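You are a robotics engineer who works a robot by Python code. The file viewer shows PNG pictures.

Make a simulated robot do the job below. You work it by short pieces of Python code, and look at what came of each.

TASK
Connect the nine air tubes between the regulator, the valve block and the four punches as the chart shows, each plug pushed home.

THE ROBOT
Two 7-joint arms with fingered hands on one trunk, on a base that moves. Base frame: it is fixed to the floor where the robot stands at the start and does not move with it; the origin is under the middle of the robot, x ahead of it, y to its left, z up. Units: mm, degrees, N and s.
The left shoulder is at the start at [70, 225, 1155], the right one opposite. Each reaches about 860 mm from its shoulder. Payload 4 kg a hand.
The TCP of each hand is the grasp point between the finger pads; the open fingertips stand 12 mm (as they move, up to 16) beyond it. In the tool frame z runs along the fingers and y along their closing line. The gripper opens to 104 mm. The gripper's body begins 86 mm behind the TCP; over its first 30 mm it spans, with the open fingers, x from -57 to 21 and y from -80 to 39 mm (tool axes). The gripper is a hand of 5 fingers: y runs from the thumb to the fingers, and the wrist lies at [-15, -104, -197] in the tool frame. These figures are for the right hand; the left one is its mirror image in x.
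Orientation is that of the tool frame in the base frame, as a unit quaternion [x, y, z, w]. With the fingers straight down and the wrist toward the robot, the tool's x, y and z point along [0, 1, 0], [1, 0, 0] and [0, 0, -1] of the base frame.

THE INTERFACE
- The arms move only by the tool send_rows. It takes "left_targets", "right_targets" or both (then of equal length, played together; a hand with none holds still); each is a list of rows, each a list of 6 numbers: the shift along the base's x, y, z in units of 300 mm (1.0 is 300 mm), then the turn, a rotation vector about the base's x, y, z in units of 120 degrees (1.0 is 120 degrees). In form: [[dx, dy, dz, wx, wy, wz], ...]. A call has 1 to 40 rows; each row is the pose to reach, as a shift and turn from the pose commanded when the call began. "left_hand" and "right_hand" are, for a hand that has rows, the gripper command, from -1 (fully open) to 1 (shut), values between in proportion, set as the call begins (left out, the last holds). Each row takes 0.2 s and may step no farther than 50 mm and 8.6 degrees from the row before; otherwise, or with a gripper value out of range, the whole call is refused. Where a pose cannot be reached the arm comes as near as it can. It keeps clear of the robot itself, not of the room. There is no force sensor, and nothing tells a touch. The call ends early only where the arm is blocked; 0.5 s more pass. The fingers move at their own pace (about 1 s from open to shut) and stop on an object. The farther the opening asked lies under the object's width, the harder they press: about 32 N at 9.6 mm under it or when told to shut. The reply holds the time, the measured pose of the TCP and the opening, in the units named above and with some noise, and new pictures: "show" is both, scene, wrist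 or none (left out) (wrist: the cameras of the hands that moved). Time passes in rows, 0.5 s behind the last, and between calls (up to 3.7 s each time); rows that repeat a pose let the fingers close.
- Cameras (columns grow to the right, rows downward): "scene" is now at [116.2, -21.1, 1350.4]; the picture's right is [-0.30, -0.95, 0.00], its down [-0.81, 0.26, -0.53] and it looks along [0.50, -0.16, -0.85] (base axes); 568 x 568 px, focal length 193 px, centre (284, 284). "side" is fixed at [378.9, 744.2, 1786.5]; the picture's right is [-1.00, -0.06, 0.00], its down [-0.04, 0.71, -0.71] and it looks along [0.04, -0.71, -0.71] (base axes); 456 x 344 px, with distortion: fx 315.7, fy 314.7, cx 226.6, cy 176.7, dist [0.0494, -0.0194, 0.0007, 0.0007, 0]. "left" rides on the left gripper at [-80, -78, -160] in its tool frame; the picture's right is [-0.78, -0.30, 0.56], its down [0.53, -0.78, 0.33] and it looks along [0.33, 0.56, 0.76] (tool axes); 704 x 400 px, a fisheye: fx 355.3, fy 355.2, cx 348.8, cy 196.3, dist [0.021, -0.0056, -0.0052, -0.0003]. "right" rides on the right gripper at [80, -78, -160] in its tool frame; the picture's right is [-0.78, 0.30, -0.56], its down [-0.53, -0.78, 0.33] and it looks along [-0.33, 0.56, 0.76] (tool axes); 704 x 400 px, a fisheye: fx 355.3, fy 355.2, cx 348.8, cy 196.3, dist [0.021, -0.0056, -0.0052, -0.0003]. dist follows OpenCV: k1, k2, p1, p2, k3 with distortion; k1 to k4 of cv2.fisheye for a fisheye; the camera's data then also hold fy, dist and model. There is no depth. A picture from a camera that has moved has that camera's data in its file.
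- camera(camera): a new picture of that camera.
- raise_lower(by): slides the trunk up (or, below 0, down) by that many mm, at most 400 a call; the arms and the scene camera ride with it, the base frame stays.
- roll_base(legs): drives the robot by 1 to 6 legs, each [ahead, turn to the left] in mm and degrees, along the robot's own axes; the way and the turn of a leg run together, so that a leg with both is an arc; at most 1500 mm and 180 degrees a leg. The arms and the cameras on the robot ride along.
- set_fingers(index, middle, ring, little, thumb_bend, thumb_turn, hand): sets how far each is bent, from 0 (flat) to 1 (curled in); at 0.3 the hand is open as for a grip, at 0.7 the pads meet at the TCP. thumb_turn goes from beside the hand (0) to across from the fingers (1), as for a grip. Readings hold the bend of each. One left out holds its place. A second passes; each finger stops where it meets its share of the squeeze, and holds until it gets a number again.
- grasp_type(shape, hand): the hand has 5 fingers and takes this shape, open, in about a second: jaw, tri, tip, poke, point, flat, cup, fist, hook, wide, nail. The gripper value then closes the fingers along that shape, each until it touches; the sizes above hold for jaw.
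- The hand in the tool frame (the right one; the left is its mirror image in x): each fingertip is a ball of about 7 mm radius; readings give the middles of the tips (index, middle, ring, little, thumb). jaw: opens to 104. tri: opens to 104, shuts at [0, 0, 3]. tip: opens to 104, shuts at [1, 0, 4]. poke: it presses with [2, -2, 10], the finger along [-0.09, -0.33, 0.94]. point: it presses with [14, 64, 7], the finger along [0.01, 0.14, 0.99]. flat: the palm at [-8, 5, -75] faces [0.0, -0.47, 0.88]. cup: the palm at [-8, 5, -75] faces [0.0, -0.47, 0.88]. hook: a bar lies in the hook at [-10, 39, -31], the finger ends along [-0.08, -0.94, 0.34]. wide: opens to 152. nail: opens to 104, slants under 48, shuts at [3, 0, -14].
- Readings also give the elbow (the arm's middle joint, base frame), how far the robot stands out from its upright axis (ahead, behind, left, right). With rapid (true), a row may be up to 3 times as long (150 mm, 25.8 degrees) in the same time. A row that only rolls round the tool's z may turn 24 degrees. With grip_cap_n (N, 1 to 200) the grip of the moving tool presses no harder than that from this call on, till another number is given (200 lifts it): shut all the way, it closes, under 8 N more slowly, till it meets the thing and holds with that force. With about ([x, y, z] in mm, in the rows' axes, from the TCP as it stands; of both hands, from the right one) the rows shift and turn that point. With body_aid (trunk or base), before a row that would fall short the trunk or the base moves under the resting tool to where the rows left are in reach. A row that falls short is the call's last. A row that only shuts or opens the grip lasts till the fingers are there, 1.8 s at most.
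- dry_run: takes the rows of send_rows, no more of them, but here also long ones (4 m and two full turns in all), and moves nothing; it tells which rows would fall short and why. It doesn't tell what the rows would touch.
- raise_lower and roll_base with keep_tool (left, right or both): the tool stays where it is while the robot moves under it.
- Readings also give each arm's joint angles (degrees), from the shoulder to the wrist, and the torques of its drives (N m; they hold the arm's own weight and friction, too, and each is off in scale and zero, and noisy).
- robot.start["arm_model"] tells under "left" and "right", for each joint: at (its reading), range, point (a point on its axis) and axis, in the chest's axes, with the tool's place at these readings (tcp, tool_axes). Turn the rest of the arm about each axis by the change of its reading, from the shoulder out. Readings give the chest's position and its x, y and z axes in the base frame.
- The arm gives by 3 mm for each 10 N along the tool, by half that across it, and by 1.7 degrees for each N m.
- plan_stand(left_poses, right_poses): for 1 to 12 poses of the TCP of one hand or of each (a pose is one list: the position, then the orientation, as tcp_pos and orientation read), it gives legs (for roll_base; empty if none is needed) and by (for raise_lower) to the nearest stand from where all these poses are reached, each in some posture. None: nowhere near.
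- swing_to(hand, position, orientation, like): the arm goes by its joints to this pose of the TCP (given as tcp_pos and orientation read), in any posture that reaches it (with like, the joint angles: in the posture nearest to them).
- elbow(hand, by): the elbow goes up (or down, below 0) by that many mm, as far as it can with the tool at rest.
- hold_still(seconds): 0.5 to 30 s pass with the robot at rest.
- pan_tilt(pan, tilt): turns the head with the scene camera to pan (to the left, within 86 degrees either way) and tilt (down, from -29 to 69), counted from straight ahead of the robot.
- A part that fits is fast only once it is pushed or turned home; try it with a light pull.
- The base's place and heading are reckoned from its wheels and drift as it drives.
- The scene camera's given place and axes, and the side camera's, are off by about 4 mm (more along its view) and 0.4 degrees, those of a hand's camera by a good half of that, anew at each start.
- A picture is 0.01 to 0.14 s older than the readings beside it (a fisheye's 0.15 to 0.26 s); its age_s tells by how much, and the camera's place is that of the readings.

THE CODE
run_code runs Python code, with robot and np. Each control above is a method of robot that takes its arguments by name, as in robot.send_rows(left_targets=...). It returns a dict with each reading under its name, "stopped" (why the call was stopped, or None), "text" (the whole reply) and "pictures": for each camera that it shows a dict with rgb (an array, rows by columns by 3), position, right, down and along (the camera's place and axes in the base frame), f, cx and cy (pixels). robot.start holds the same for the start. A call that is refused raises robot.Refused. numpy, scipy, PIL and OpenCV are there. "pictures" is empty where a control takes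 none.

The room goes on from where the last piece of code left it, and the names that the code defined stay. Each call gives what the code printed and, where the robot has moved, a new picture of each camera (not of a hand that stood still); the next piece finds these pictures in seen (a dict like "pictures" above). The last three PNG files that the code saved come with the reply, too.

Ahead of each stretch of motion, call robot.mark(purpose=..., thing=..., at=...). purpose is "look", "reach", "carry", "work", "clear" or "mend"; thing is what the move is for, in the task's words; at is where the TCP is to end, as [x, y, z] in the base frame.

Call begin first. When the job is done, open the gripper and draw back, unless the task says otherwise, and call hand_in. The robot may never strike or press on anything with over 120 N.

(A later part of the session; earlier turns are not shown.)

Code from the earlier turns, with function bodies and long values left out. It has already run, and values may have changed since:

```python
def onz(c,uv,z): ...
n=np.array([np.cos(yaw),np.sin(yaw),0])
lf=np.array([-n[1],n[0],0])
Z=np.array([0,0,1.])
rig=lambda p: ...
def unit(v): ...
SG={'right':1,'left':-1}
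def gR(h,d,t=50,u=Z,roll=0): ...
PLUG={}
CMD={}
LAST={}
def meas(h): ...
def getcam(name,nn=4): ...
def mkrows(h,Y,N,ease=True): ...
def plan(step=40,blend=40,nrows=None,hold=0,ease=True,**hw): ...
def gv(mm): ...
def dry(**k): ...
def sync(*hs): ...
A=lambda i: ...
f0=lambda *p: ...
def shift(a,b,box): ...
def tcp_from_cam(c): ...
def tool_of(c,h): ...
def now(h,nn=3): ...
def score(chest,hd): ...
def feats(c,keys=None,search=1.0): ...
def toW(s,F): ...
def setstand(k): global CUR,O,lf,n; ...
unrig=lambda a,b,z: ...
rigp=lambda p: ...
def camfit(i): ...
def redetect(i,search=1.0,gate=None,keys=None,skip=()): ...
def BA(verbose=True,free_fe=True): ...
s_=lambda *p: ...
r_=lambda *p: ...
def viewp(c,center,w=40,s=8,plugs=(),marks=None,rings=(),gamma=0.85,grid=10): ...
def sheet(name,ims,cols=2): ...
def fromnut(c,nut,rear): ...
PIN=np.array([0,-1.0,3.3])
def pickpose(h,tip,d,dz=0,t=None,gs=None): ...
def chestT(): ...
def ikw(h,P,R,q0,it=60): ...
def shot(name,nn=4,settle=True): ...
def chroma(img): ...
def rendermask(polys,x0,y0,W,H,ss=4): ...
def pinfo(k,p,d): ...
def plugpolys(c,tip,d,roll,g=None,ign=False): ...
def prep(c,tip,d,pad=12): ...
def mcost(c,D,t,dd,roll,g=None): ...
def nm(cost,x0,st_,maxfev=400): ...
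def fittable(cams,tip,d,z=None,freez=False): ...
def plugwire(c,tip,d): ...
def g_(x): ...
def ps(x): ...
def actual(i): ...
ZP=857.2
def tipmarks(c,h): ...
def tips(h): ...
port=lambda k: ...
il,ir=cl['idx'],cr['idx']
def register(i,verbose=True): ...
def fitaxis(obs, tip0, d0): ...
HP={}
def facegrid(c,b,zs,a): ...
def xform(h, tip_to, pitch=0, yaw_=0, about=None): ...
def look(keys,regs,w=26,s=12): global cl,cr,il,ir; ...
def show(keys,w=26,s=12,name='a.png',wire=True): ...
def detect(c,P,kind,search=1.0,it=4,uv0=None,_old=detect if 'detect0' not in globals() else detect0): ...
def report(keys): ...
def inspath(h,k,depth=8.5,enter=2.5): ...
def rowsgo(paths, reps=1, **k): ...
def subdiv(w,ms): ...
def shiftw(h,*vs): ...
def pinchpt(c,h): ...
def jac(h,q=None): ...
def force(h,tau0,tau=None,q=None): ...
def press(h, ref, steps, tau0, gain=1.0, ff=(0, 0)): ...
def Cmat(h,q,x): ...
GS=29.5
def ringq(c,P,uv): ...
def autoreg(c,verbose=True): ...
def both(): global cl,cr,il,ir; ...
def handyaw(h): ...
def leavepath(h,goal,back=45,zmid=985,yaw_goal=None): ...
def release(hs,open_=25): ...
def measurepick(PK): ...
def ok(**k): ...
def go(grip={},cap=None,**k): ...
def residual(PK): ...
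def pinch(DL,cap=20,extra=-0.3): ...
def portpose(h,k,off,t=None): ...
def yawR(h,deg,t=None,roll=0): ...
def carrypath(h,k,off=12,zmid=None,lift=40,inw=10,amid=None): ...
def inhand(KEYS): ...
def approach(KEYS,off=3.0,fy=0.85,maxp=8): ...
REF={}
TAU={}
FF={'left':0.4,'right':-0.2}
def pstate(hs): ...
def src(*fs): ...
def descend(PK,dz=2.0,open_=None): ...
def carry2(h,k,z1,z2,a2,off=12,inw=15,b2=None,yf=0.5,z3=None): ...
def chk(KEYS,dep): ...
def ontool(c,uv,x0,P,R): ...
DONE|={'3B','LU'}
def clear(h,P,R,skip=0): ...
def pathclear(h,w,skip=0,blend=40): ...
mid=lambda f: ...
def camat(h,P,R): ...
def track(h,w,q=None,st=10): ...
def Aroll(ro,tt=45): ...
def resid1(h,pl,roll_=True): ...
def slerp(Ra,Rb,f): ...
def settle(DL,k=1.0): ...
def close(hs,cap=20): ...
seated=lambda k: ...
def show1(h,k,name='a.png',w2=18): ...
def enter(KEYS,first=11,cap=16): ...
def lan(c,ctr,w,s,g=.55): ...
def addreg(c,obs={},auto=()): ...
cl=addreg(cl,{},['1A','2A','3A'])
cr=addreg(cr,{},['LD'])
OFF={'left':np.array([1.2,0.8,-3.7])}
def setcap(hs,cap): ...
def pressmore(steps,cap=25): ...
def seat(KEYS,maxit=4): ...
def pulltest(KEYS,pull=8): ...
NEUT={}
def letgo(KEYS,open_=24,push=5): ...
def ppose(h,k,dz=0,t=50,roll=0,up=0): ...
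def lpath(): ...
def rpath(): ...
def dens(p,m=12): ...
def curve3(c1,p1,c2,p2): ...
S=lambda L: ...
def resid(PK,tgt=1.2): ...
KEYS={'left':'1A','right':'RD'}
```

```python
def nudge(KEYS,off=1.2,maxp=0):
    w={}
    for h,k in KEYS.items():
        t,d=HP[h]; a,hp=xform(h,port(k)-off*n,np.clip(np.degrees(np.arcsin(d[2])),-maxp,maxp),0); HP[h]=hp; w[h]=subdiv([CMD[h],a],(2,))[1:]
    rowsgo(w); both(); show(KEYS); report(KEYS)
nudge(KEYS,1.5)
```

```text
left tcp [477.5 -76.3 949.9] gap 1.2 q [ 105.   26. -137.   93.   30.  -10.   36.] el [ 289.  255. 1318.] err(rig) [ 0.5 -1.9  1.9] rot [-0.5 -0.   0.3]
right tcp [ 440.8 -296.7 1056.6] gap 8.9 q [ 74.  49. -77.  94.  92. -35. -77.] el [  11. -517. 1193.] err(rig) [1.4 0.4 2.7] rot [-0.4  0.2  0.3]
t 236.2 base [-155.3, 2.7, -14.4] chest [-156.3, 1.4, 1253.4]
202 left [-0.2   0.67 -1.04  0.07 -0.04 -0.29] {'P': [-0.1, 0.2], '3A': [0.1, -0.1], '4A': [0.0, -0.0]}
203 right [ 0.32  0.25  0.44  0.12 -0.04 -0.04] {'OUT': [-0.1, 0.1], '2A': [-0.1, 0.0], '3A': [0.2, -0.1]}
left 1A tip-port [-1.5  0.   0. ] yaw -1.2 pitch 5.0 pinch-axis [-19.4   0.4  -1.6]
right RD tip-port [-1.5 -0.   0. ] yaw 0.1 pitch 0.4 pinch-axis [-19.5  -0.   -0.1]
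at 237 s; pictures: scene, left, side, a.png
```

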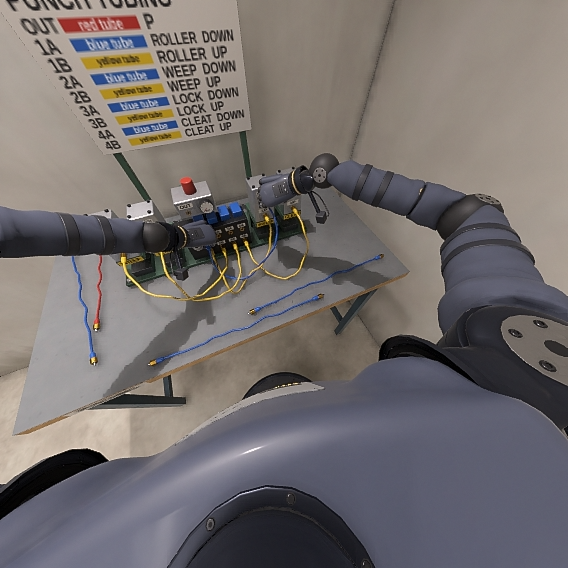

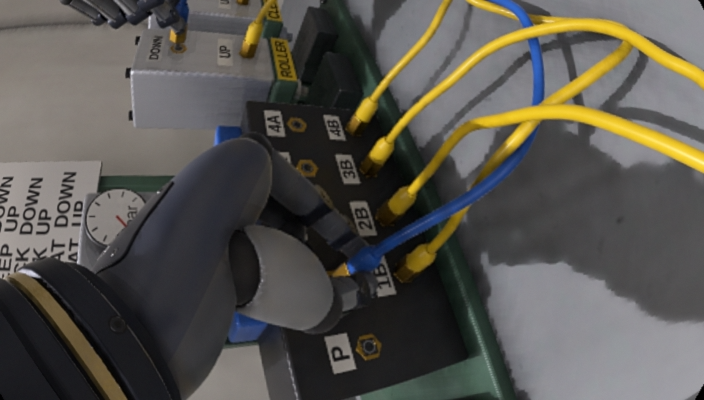

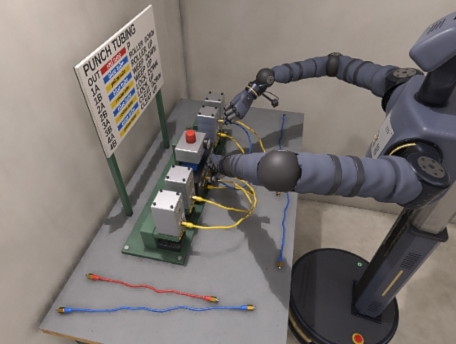

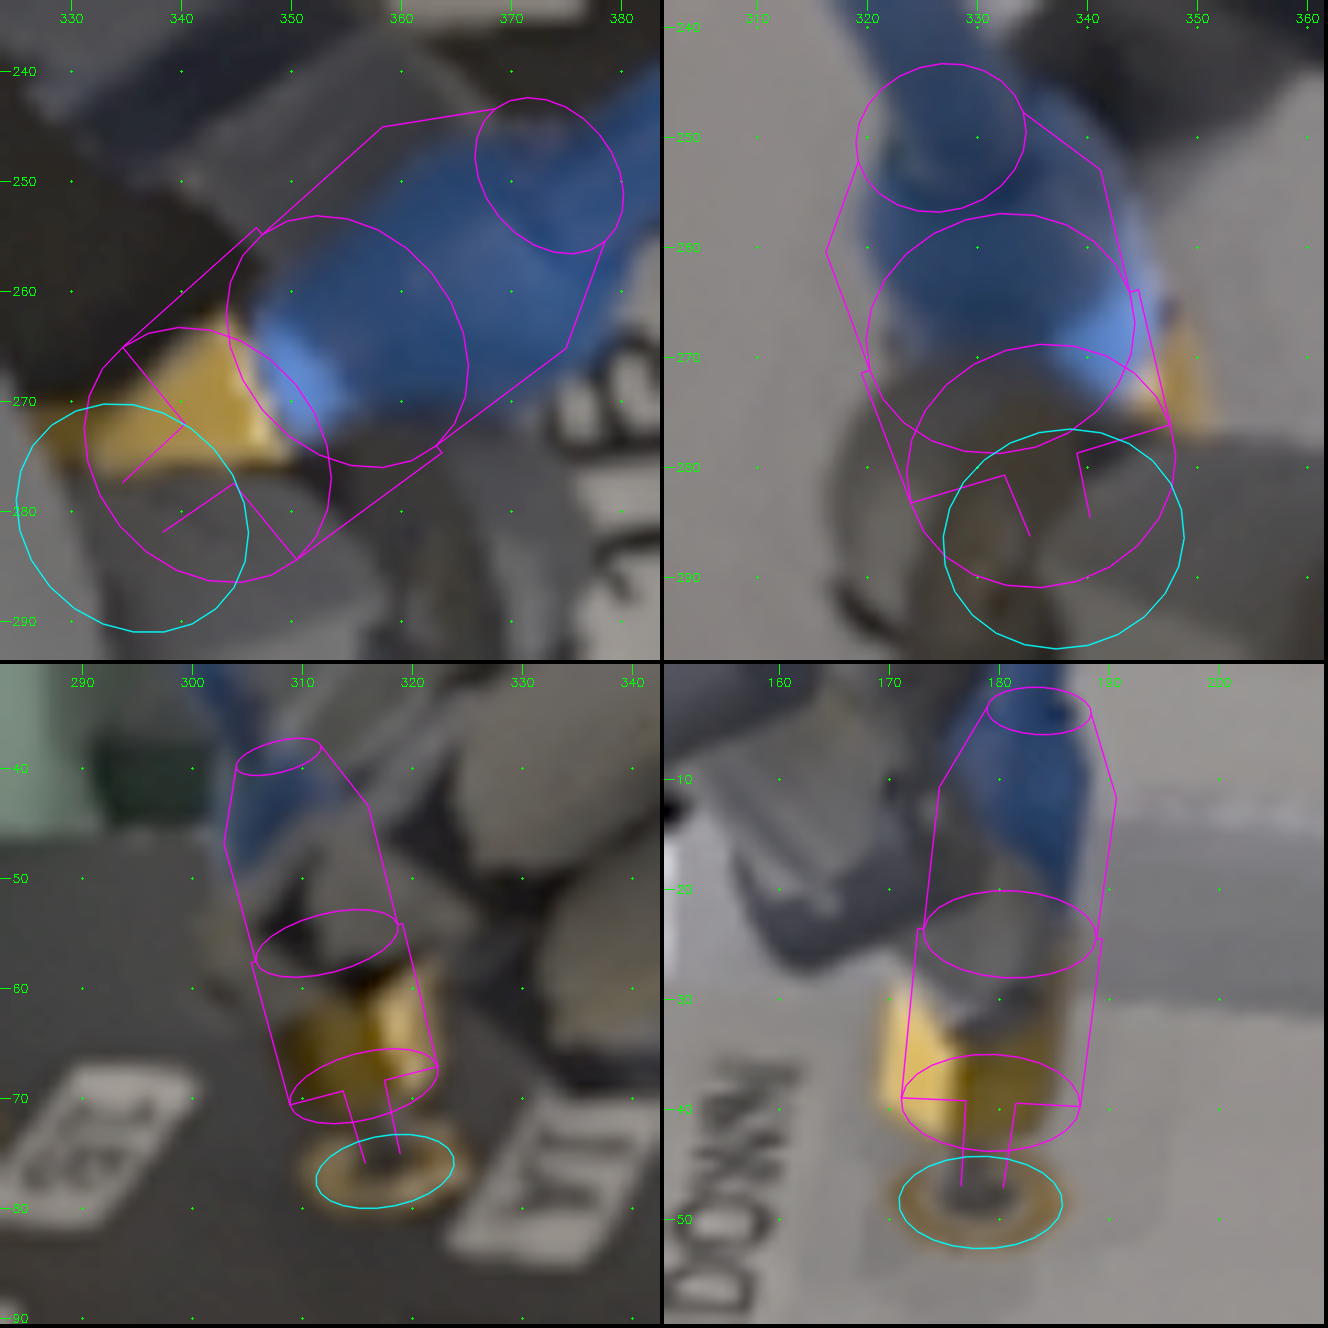

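```python
HP['left']=fitaxis([(cl,45,(375.7,252),1),(cl,24.7,(357,266.7),1.1),(cl,8.5,(343,277),2),(cr,0,(317.3,75.4),.6),(cr,8.5,(315.6,68.5),.6),(cr,45,(306.5,39),1.3)],*HP['left'])
HP['right']=fitaxis([(cr,45,(328.5,249),1),(cr,24.7,(335.3,267),1.1),(cl,0,(177.3,46.7),.6),(cl,8.5,(177.3,39),.6),(cl,45,(181.3,3.5),1.2)],*HP['right'])
report(KEYS)
def enter(KEYS,first=9,cap=20):
    C={'left':cl,'right':cr}; w={}
    for h,k in KEYS.items():
        t,d=HP[h]; P,R=CMD[h]; s=float(np.clip((t-pinchpt(C[h],h))@d,24,34)); g=t-s*d; p=port(k); TAU[h]=np.array(LAST[h+'_joint torques'])
        OFF[h]=rig(P-meas(h)[0]); REF[h]=meas(h)[0]+(p-s*n-g); lag=first-4.5; x0=(t-p)@n
        ex=(p-t)-((p-t)@n)*n; ex=0.3*ex
        pts_=[p+min(x0+.7,-0.8)*n-s*d+ex,p+0.5*n-s*d+ex,p+2.5*n-s*d,p+(5-s)*n,p+(7-s)*n+FF[h]*2.5*lf,p+(first-s)*n+FF[h]*lag*lf]
        w[h]=[(P+x-g,R) for x in pts_]; print(h,'s',round(s,1),'OFF',OFF[h].round(1))
    rowsgo(w,grip_cap_n=cap); pstate(KEYS)
enter(KEYS); chk(KEYS,3.3)
```

```text
res [ 0.2 -0.1 -0.1  0.   0.3 -0.   0.2 -0.2 -0.1  0.3  0.5 -0. ]
res [ 0.8  0.1 -0.7 -0.1 -0.8  0.1  0.6 -0.   0.6 -0.2]
left 1A tip-port [-0.9  1.3 -0.5] yaw -1.2 pitch 6.3 pinch-axis [-18.8   1.6  -2.4]
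right RD tip-port [-2.1  0.6  1.5] yaw 0.2 pitch 0.5 pinch-axis [-20.1   0.5   1.3]
left s 29.4 OFF [-0.5  1.9 -1.9]
right s 29.3 OFF [-1.4 -0.4 -2.7]
left tcp [481.6 -76.3 952.2] gap 1.5 q [ 106.   24. -139.   91.   32.   -7.   37.] el [ 289.  246. 1324.] err(rig) [-5.1 -1.2  0.6] rot [-0.1  0.5  0.1]
right tcp [ 447.  -299.2 1055.1] gap 8.9 q [ 73.  48. -76.  92.  94. -36. -79.] el [  20. -513. 1193.] err(rig) [-3.2  0.2  2.4] rot [-0.1  0.3  0.6]
t 238.3 base [-155.5, 2.7, -14.4] chest [-159.6, 1.7, 1254.1]
  left cmd [ 8.5  3.7 -1.9] meas [ 3.4  2.5 -1.4] F [8.7 1.5 1.5] gap 1.5 [ -1.    7.2   5.2   1.1 -12.2   2.3]
  right cmd [ 7.6 -1.3 -2.7] meas [ 4.4 -1.  -0.3] F [ 5.4 -1.2  0.7] gap 8.9 [  1.4  10.6   4.5   2.4 -11.6   2.1]
204 left [-0.29  0.02 -0.06 -0.   -0.04 -0.26] {'P': [-0.1, 0.1], '3A': [0.1, -0.1], '4A': [0.0, 0.1]}
205 right [-0.13  0.06  0.23  0.02  0.04  0.06] {'OUT': [-0.1, -0.0], '3A': [0.1, 0.0]}
at 238 s; pictures: scene, right, left, side, a.png
```

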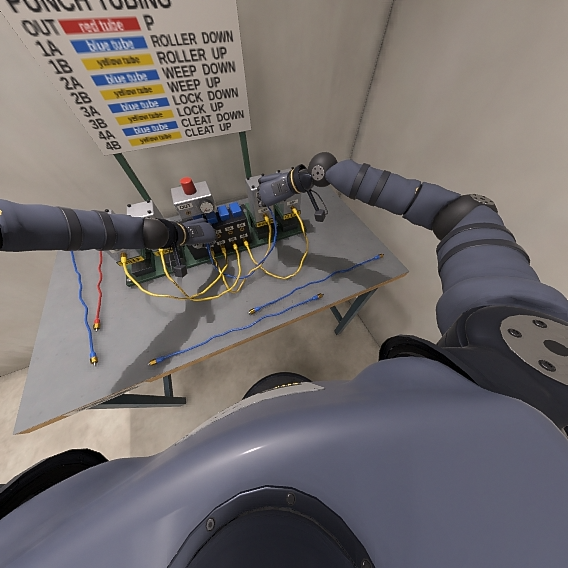

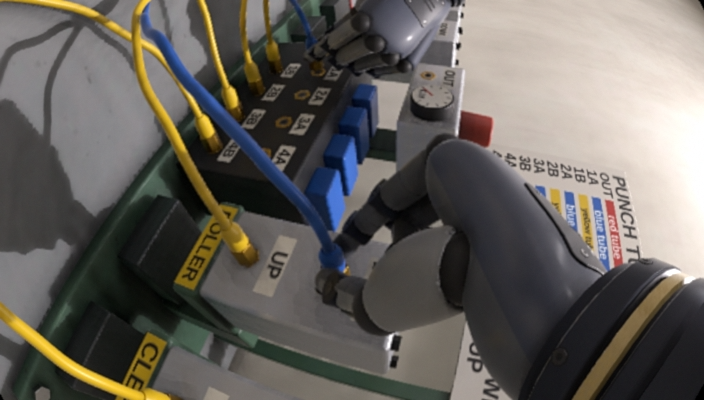

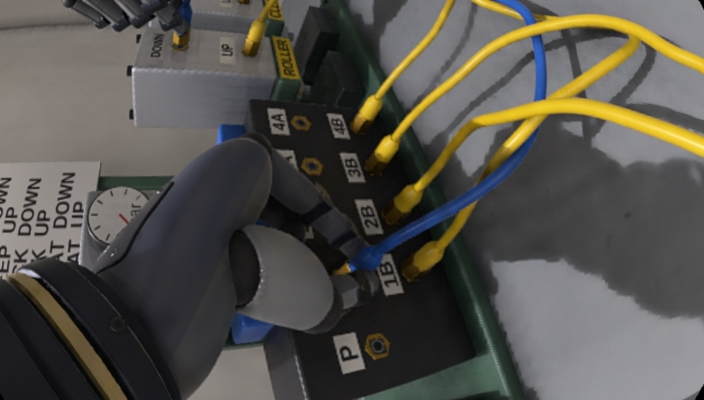

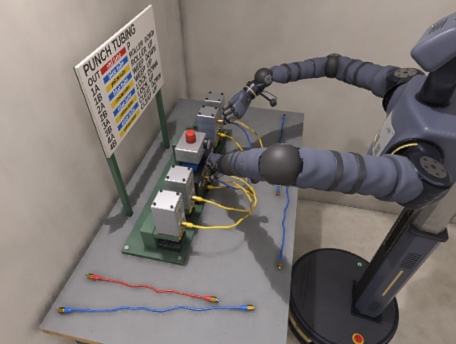

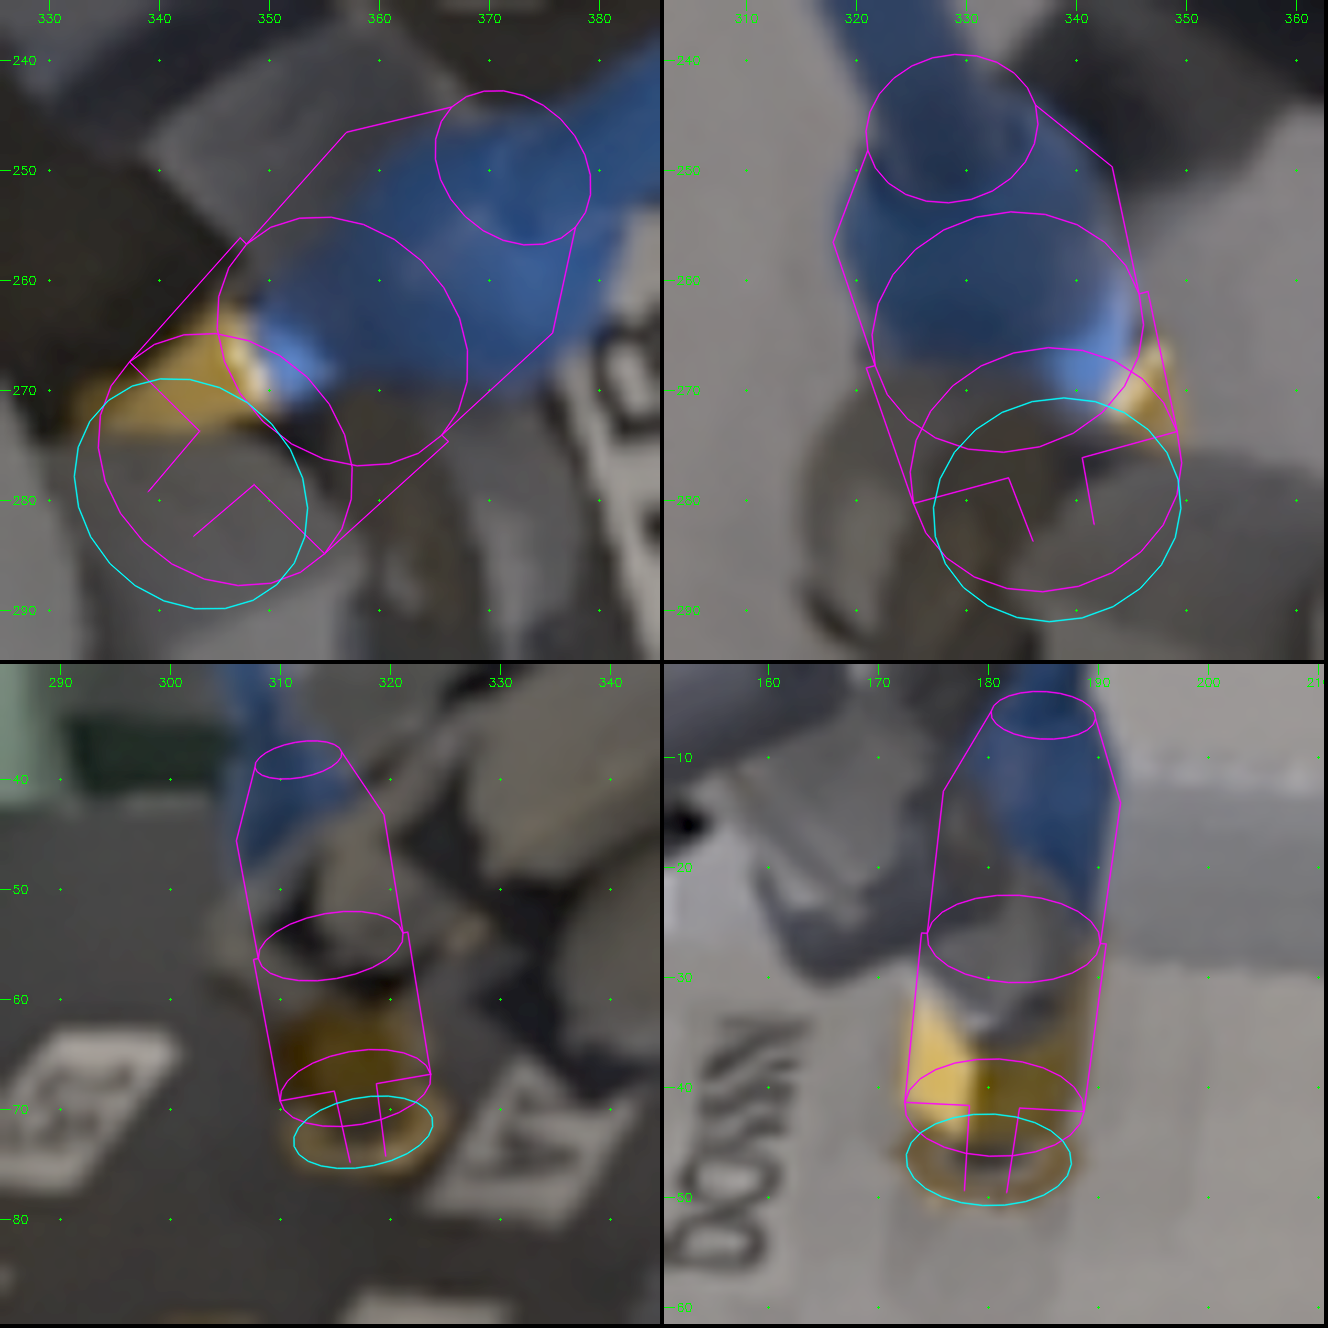

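```python
REF['left']=REF['left']+0.8*Z+0.8*lf
w={'left':shiftw('left',(1.5,-0.7,1.2),(4,-0.3,1.8)),'right':shiftw('right',(3,0,0),(7,-0.3,0))}
rowsgo(w,grip_cap_n=24,left_hand=gv(0.5)); pstate(KEYS)
seat(KEYS,3); DONE|={'1A','RD'}; chk(KEYS,8.5)
```

```text
left tcp [482.9 -78.  956.9] gap 1.5 q [ 107.   23. -140.   90.   33.   -6.   37.] el [ 287.  243. 1328.] err(rig) [-7.5 -2.4  3.5] rot [-0.1  0.5 -0. ]
right tcp [ 451.2 -299.6 1054.9] gap 8.8 q [ 73.  47. -76.  90.  94. -36. -80.] el [  22. -509. 1191.] err(rig) [-6.   0.8  2.2] rot [0.1 0.3 0.5]
t 239.1 base [-155.4, 2.7, -14.4] chest [-161.5, 2.4, 1254.5]
  left cmd [12.5  2.6 -0.9] meas [4.9 0.2 2.5] F [10.3  0.8  3. ] gap 1.5 [ -1.8   7.1   4.7   1.1 -12.2   2.3]
  right cmd [14.6 -1.6 -2.7] meas [ 8.6 -0.8 -0.5] F [10.8  0.9 -0.1] gap 8.8 [  6.5  10.5   3.7   2.7 -12.2   1.3]
  left cmd [19.5  4.1 -2.5] meas [ 9.3 -0.6  1.6] F [16.3 -0.1 -0.8] gap 1.4 [ -1.8   7.1   4.7   1.1 -12.2   2.3]
  right cmd [21.6 -1.9 -2.4] meas [13.  -0.4  2.6] F [14.4  0.3 -0.6] gap 8.8 [  6.5  10.5   3.7   3.9 -11.5   3. ]
  left cmd [24.2  5.6 -3.4] meas [ 9.7 -0.9  1.7] F [16.8  5.4  1.1] gap 1.4 [ -1.8   7.1   4.7   0.  -12.3   3.1]
  right cmd [27.4 -2.4 -3.9] meas [11.3  1.1  0. ] F [25.5 -1.1  0.8] gap 8.6 [  0.8  10.2   3.6   3.3 -12.2   2.3]
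  left cmd [28.8  7.2 -4.5] meas [10.8 -0.1  1.7] F [24.3  5.6 -0.1] gap 1.5 [ -1.8   7.1   4.7   0.  -12.3   3.1]
206 left [-0.41  0.48 -0.71  0.05 -0.02 -0.28] {'P': [-0.1, 0.1], '3A': [0.0, -0.2], '4A': [0.1, 0.0]}
207 right [ 0.17 -0.15 -0.12 -0.02 -0.06  0.01] {'OUT': [0.1, -0.1], '2A': [-0.0, 0.2], '3A': [-0.0, -0.1]}
at 241 s; pictures: scene, right, left, side, a.png
```

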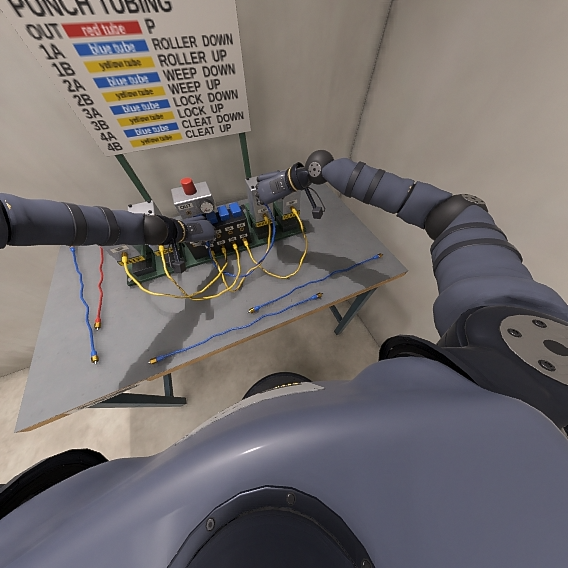

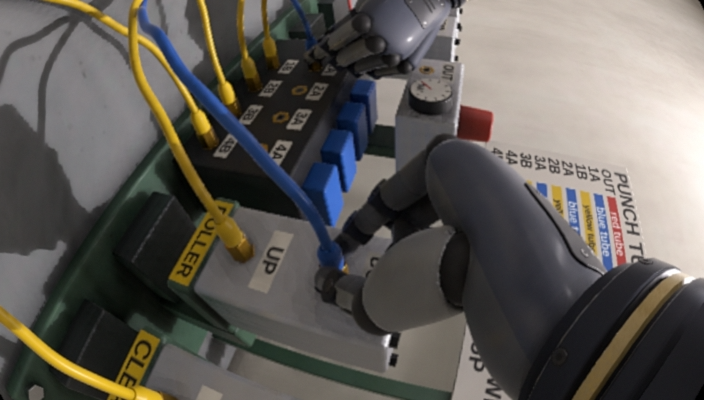

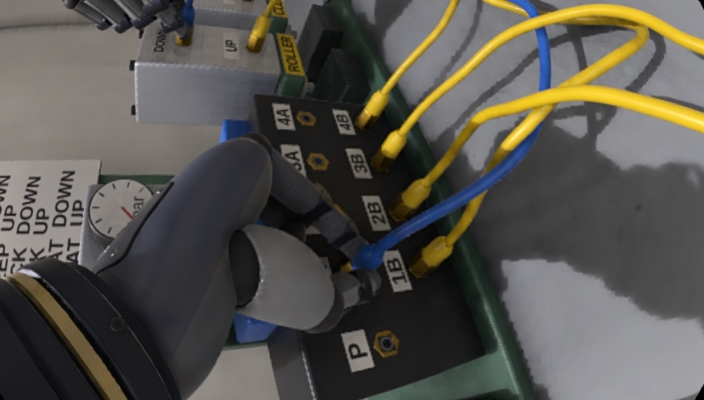

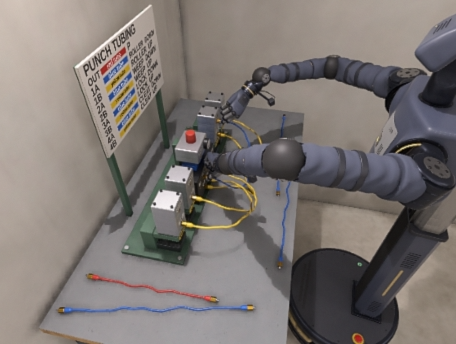

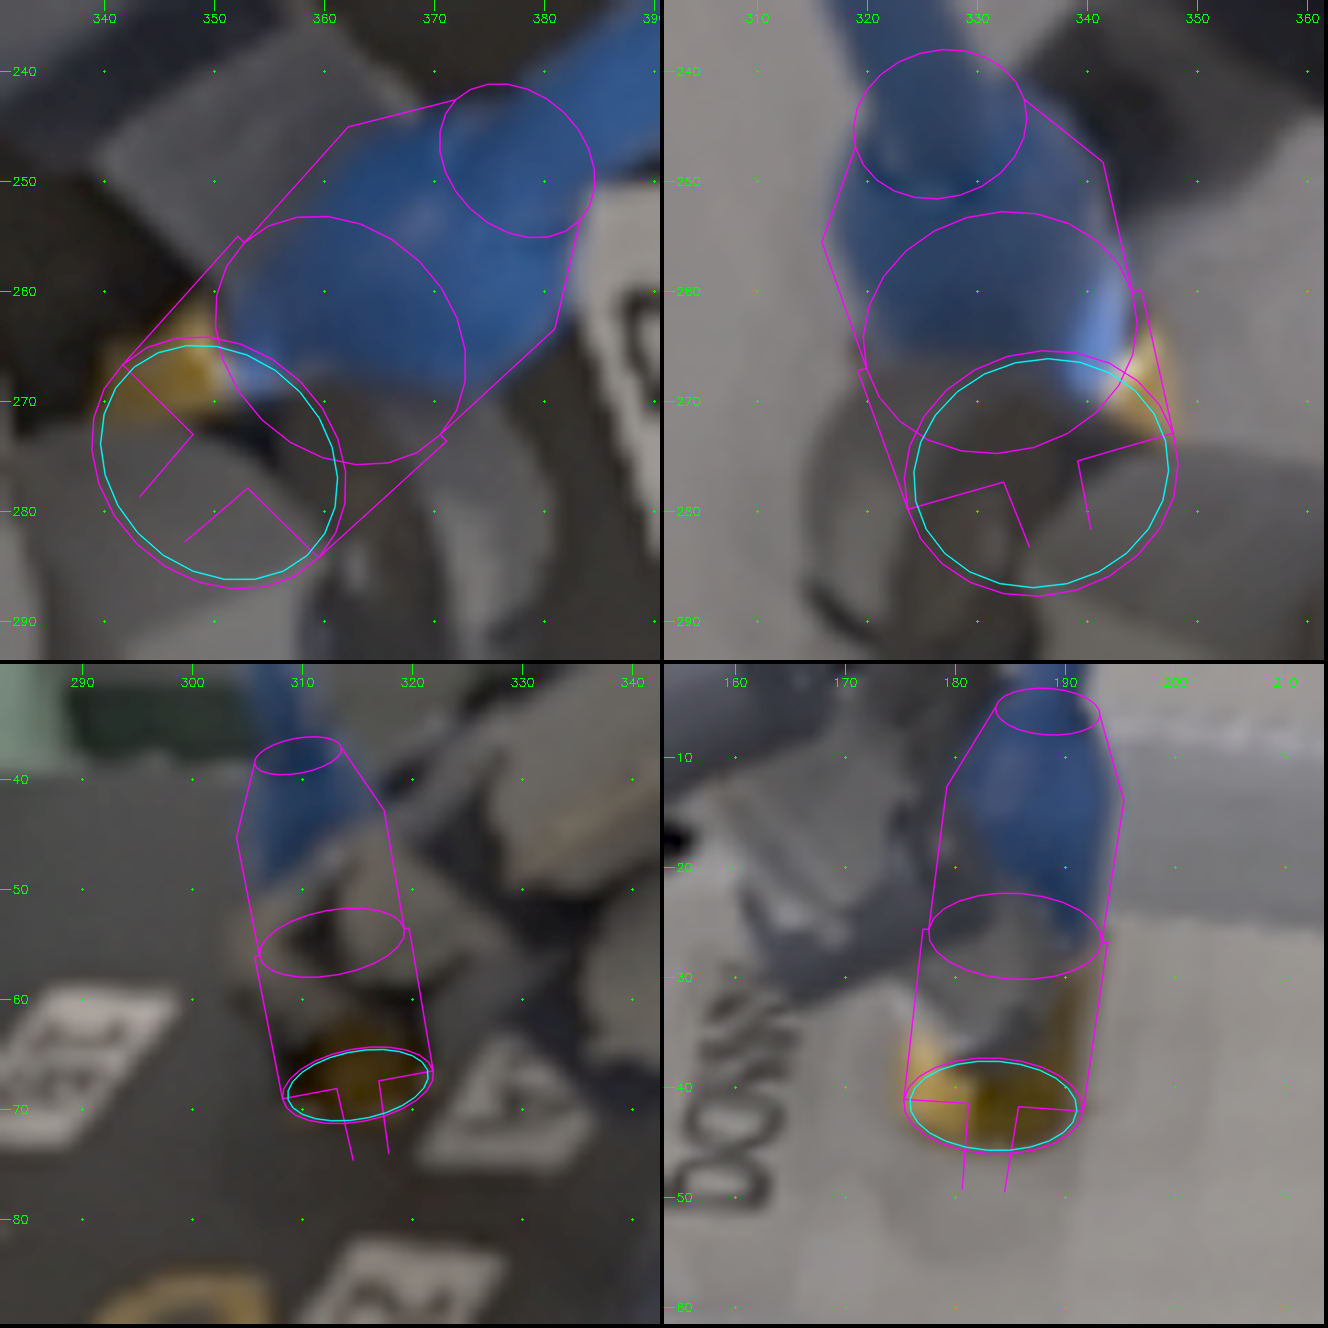

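```python
print(pulltest(KEYS,7.5)); chk(KEYS,8.5)
cs=shot('scene')
for k,(u1,u2) in {'b2L':((248.2,312.6),(259.6,308)),'b2R':((384,254.6),(374.6,258.2)),'b3L':((148.4,364.3),(163.5,358.5)),'b3R':((323.4,295),(312.4,298.6))}.items():
    q=onz(cs,[u1,u2],ZP); d=unit(q[0]-q[1]); PLUG[k]=(q.mean(0)+22.5*d,d); pinfo(k,*PLUG[k])
sheet('b.png',[viewp(cs,PLUG[k][0]-22*PLUG[k][1],13,14,[PLUG[k]]) for k in ('b2L','b2R','b3L','b3R')],4)
```

```text
left tcp [485.2 -77.7 954.8] gap 1.2 q [ 106.   24. -139.   91.   32.   -8.   36.] el [ 289.  246. 1328.] err(rig) [ 3.8 -0.4  2.4] rot [-0.1  0.1  0.3]
right tcp [ 450.8 -298.3 1053.9] gap 8.4 q [ 73.  48. -75.  92.  92. -35. -78.] el [  17. -511. 1190.] err(rig) [4.4 0.5 1.2] rot [ 0.1 -0.1  0. ]
t 242.7 base [-154.9, 2.6, -14.4] chest [-154.4, 2.2, 1254.8]
  left cmd [ 3.3  1.3 -1.9] meas [7.1 0.9 0.4] F [-6.4  4.5  3.7] gap 1.2 [ -0.4   8.3   4.8   3.2 -10.7   3.3]
  right cmd [ 3.7 -0.1 -2.7] meas [ 8.   0.4 -1.5] F [-4.5 -0.3 -1.4] gap 8.4 [  0.8  10.2   3.6   1.1 -11.4   2.6]
True
208 left [ 0.45 -0.57  0.27 -0.09 -0.23 -0.24] {'P': [-0.1, 0.0], '3A': [0.2, -0.1], '4A': [0.0, 0.1]}
209 right [ 0.2  -0.25 -0.28 -0.07 -0.08 -0.  ] {'OUT': [0.1, -0.1], '2A': [0.0, 0.1], '3A': [-0.1, -0.1]}
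b2L [234.3 -48.8 857.2] yaw 91.0 pitch 0.0
b2R [ 257.6 -625.5  857.2] yaw -89.7 pitch 0.0
b3L [195.5 262.4 857.2] yaw 89.1 pitch 0.0
b3R [ 193.5 -314.1  857.2] yaw -93.7 pitch 0.0
at 243 s; pictures: scene, left, side, a.png, b.png
```

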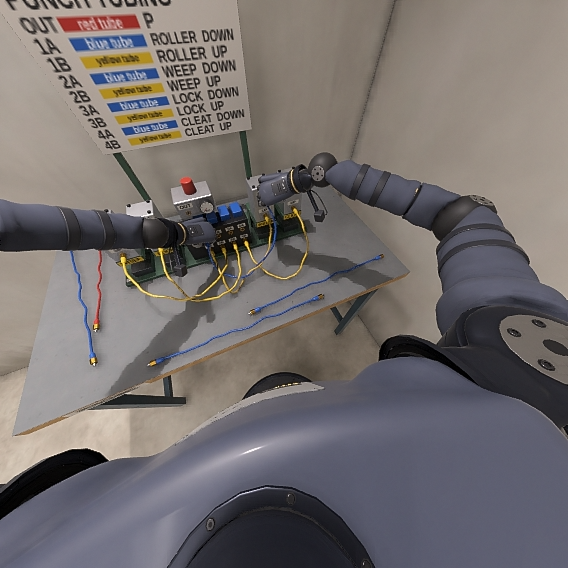

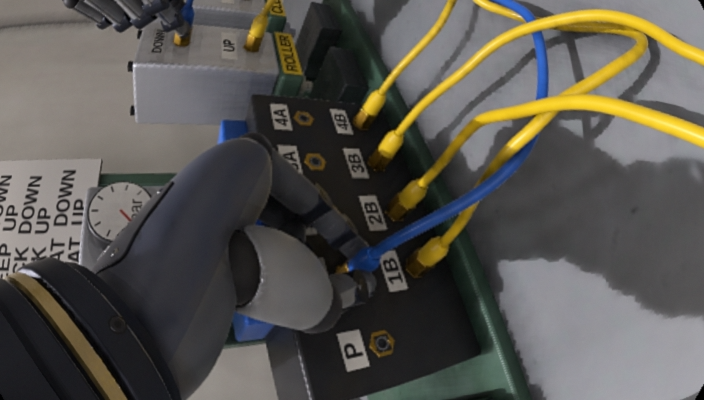

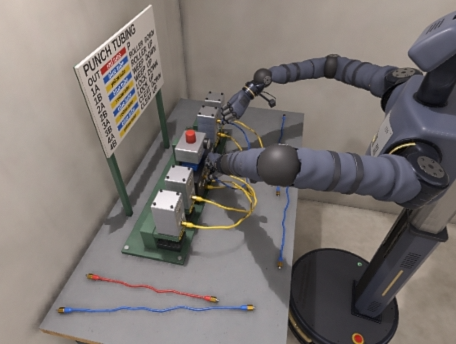

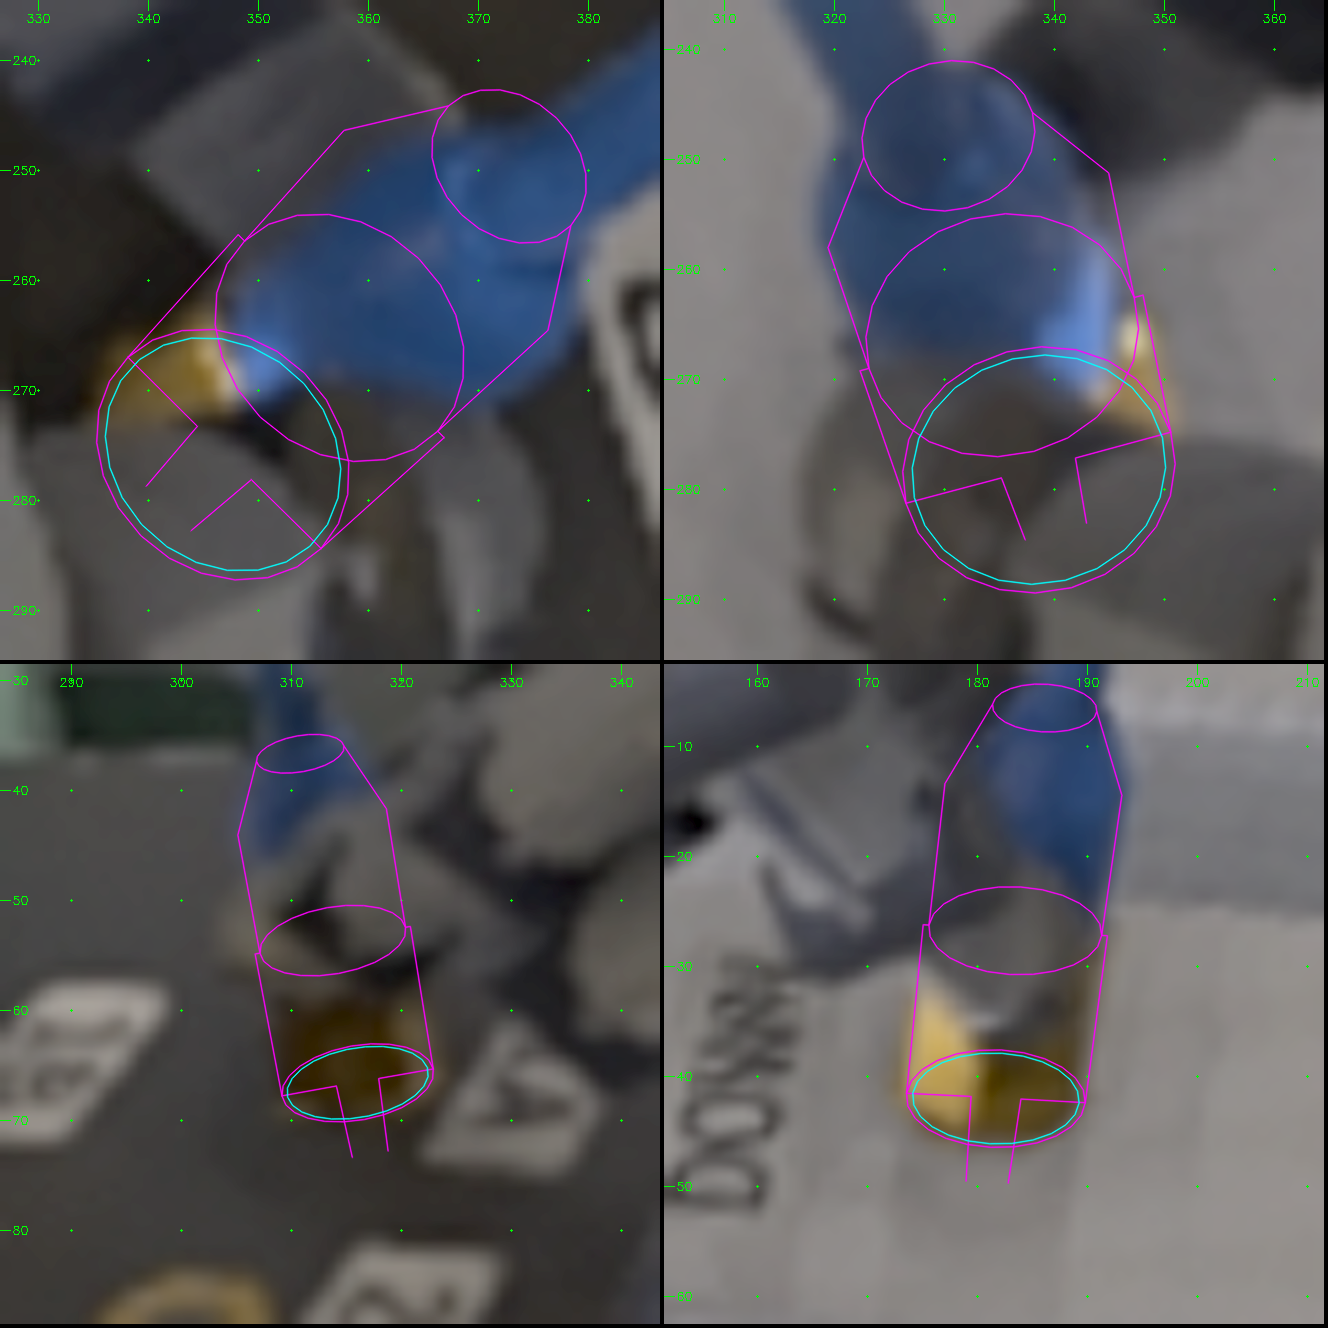

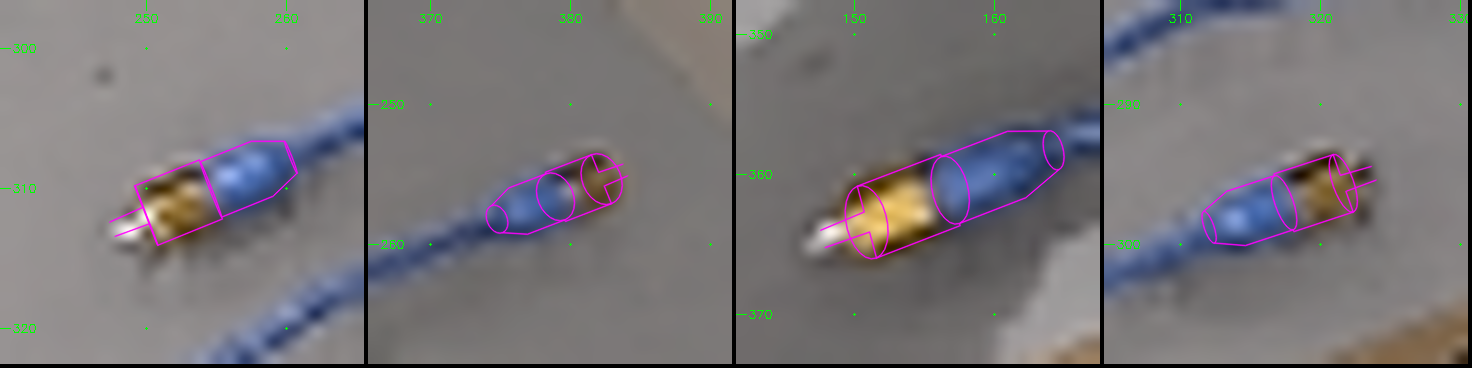

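```python
save=dict(CMD)
for h in KEYS: CMD[h]=(NEUT[h],CMD[h][1])
def topick(h,k,dz=65,t=50,roll=0,zmid=1020,f=.5,back=50):
    P,R=CMD[h]; G=ppose(h,k,dz,t,roll); P1=P-back*R[:,2]; P2=(P1+G[0])/2; P2[2]=max(P2[2],zmid)
    return [(P1,R),(P2,slerp(R,G[1],f)),G]
for t,ro in ((50,0),(45,0),(45,8),(42,0),(42,8),(38,0),(38,8)):
    w=topick('left','b2L',65,t,ro); o=ok(step=36,left=w+[ppose('left','b2L',0,t,ro)])
    q,e,mg,_=ikw('left',*ppose('left','b2L',0,t,ro),[80,10,-130,115,50,-110,110]); print(t,ro,o[0],o[1][26:140],q.round(),round(e,1),clear('left',*ppose('left','b2L',0,t,ro),2))
w=topick('right','b2R',65); print(ok(step=36,right=w+[ppose('right','b2R',0)]),pathclear('right',w))
CMD.update(save)
```

```text
50 0 False : row 17, 18, 19 (row 17: the arm would meet the robot's body; short by 17.0 mm and 2.0 degrees; the last pose is  [  73.  -21. -124.   76.   58. -115.   95.] 2.5 (5.7, 'table', (3, 32, -12))
45 0 True  [  74.  -19. -122.   81.   57. -114.   99.] 0.0 (6.9, 'table', (3, 32, -12))
45 8 True  [  76.  -17. -120.   80.   61. -110.   93.] 0.0 (2.2, 'table', (3, 32, -12))
42 0 True  [  75.  -17. -122.   84.   57. -112.  101.] 0.0 (7.6, 'table', (3, 32, -12))
42 8 True  [  77.  -15. -119.   83.   61. -108.   95.] 0.0 (2.9, 'table', (3, 32, -12))
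38 0 True  [  76.  -15. -121.   88.   56. -110.  104.] 0.0 (8.4, 'table', (3, 32, -12))
38 8 True  [  77.  -13. -119.   86.   61. -106.   98.] 0.0 (3.7, 'table', (3, 32, -12))
(True, 'every row is in reach') ((11.6, 'ROLL', (0, -20, 3)), 0.0)
at 243 s; pictures: scene, side
```

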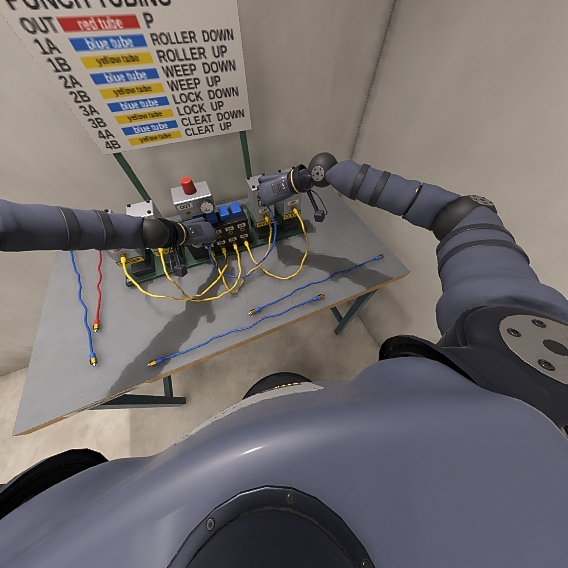

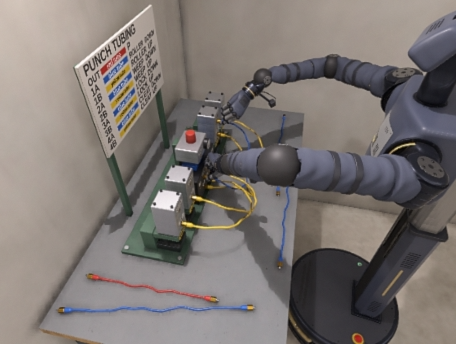

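```python
robot.mark(purpose='clear',thing='blue plugs at 1A and ROLLER DOWN',at=(NEUT['left']-28*n+42*Z).round().tolist())
letgo(KEYS)
PK={'left':'b2L','right':'b2R'}; TT={'left':44.5,'right':50}
pth={h:topick(h,k,60,TT[h],zmid=1020 if h=='left' else 1040) for h,k in PK.items()}
robot.mark(purpose='reach',thing='blue tube for 4A and CLEAT DOWN',at=ppose('left','b2L',0,44.5)[0].round().tolist())
go(step=36,grip={h:gv(27) for h in PK},**pth)
measurepick(PK)
```

```text
left tcp [486.4 -78.8 953.4] gap 1.2 q [ 106.   24. -140.   90.   33.   -6.   36.] el [ 291.  243. 1326.] err(rig) [-2.3 -1.9  1. ] rot [-0.1  0.2  0.1]
right tcp [ 453.4 -299.  1054.6] gap 8.7 q [ 73.  47. -75.  91.  93. -36. -79.] el [  22. -513. 1188.] err(rig) [-0.5  0.5  1.9] rot [0.2 0.1 0.3]
t 244.1 base [-155.4, 2.7, -14.4] chest [-158.4, 1.7, 1254.6]
left tcp [488.2 -77.9 954.4] gap 9.9 q [ 106.   24. -139.   90.   32.   -7.   36.] el [ 288.  245. 1324.] err(rig) [ 0.3 -0.7  2. ] rot [-0.2  0.1  0.2]
right tcp [ 452.  -298.7 1053.1] gap 15.0 q [ 73.  47. -75.  91.  93. -36. -79.] el [  17. -513. 1188.] err(rig) [-0.9  0.6  0.4] rot [0.1 0.1 0.1]
t 244.8 base [-155.3, 2.7, -14.4] chest [-157.1, 2.1, 1253.9]
left tcp [ 218.2 -118.1  921.3] gap 27.5 q [  84.  -18. -119.   88.   65. -115.  101.] el [ 235.   10. 1212.] err(rig) [-0.  -2.7  1.7] rot [-0.1 -0.2  0.2]
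right tcp [ 164.  -626.   919.5] gap 28.8 q [ 44.  81. -78. 114.   2. -66.  46.] el [-176. -560. 1208.] err(rig) [ 2.6 -0.1  0.2] rot [0.2 0.1 0.1]
t 249.0 base [-155.3, 2.7, -14.4] chest [-156.9, 1.0, 1256.0]
211 left [-0.5  -0.53 -0.32 -0.23  0.18  0.02] {'OUT': [0.1, 0.0], '2A': [-0.3, -0.0], '3A': [0.1, -0.1]}
212 right no ports
[-1.9  0.8  0. ] 60 b2L [232.4 -48.1 857.2] yaw 94.1 pitch 0.0
[ 1.5 -2.2  0. ] 57 b2R [ 259.2 -627.7  857.2] yaw -89.5 pitch 0.0
at 249 s; pictures: scene, right, left, side, a.png
```

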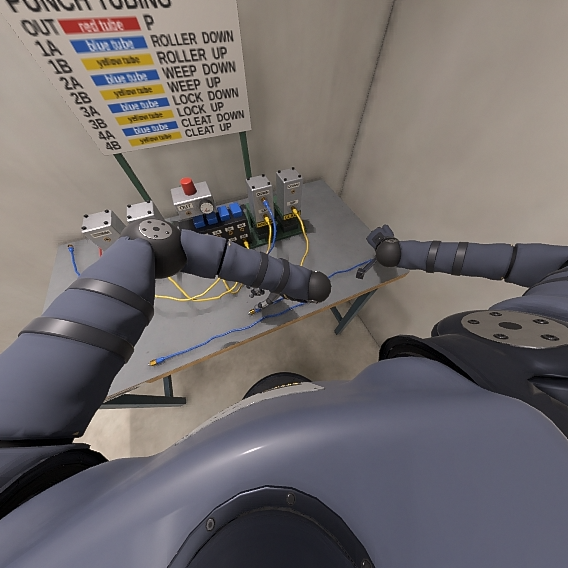

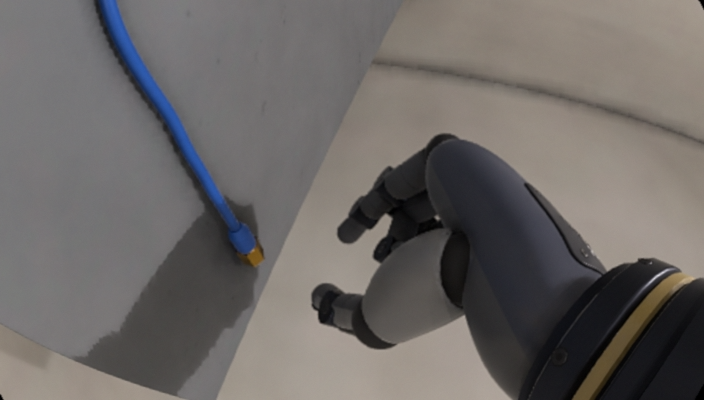

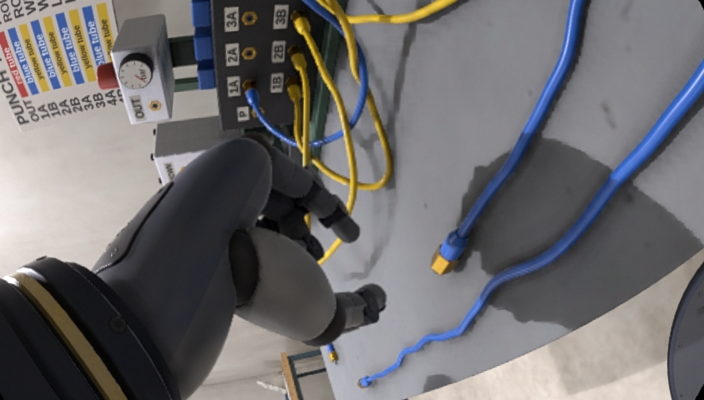

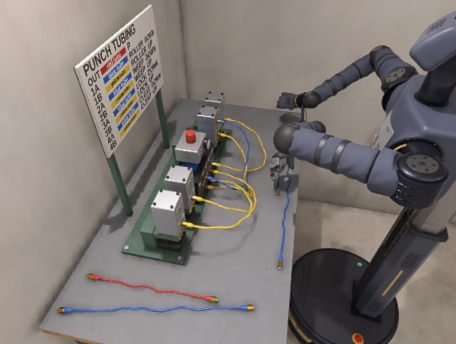

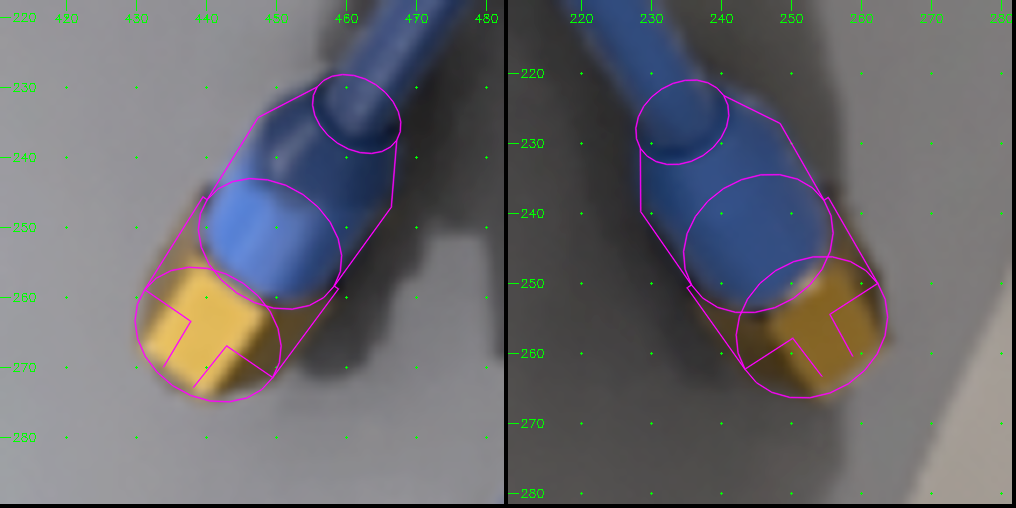

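```python
def descend(PK,dz={'left':-0.5,'right':1.0},keep=(),tt={}):
    C={'left':cl,'right':cr}; pth={}
    for h,k in PK.items():
        R0=CMD[h][1]; Pa,Ra=actual(C[h]['idx']); tip,d=PLUG[k]; R=R0 if h in keep else gR(h,d,tt.get(h,50))
        CMD[h]=(Pa,R0); P=tip-GS*d+dz[h]*Z-R@PIN; pth[h]=[(P+[0,0,22],R),(P,R)]
    go(step=17,**pth)
descend(PK,keep=('left',)); DL=resid(PK,1.5)
```

```text
left tcp [ 219.9 -113.8  861.3] gap 27.5 q [  73.  -17. -120.   82.   54. -115.   98.] el [ 223.   18. 1157.] err(rig) [1.3 0.9 2.2] rot [-0.  -0.1  0.1]
right tcp [ 162.6 -625.   859.9] gap 28.8 q [ 40.  76. -81. 107.  -5. -64.  52.] el [-160. -552. 1184.] err(rig) [-0.4  2.9 -0.4] rot [0.  0.1 0.2]
t 250.7 base [-155.3, 2.7, -14.4] chest [-156.7, 0.8, 1255.6]
213 left [-0.37 -0.12  0.04  0.01 -0.04  0.02] {'P': [-2.0, 1.0], 'OUT': [0.2, -0.1], 'LD': [0.6, -0.0], '2A': [-0.1, -0.0], '3A': [0.0, -0.2]}
214 right no ports
left plug moved [-0.2  0.9 -0. ] to go: along -2.5 y 1.0 up -1.4
right plug moved [ 1.2 -1.2  0.3] to go: along 1.0 y 1.4 up -1.5
at 251 s; pictures: scene, right, left, side, a.png
```

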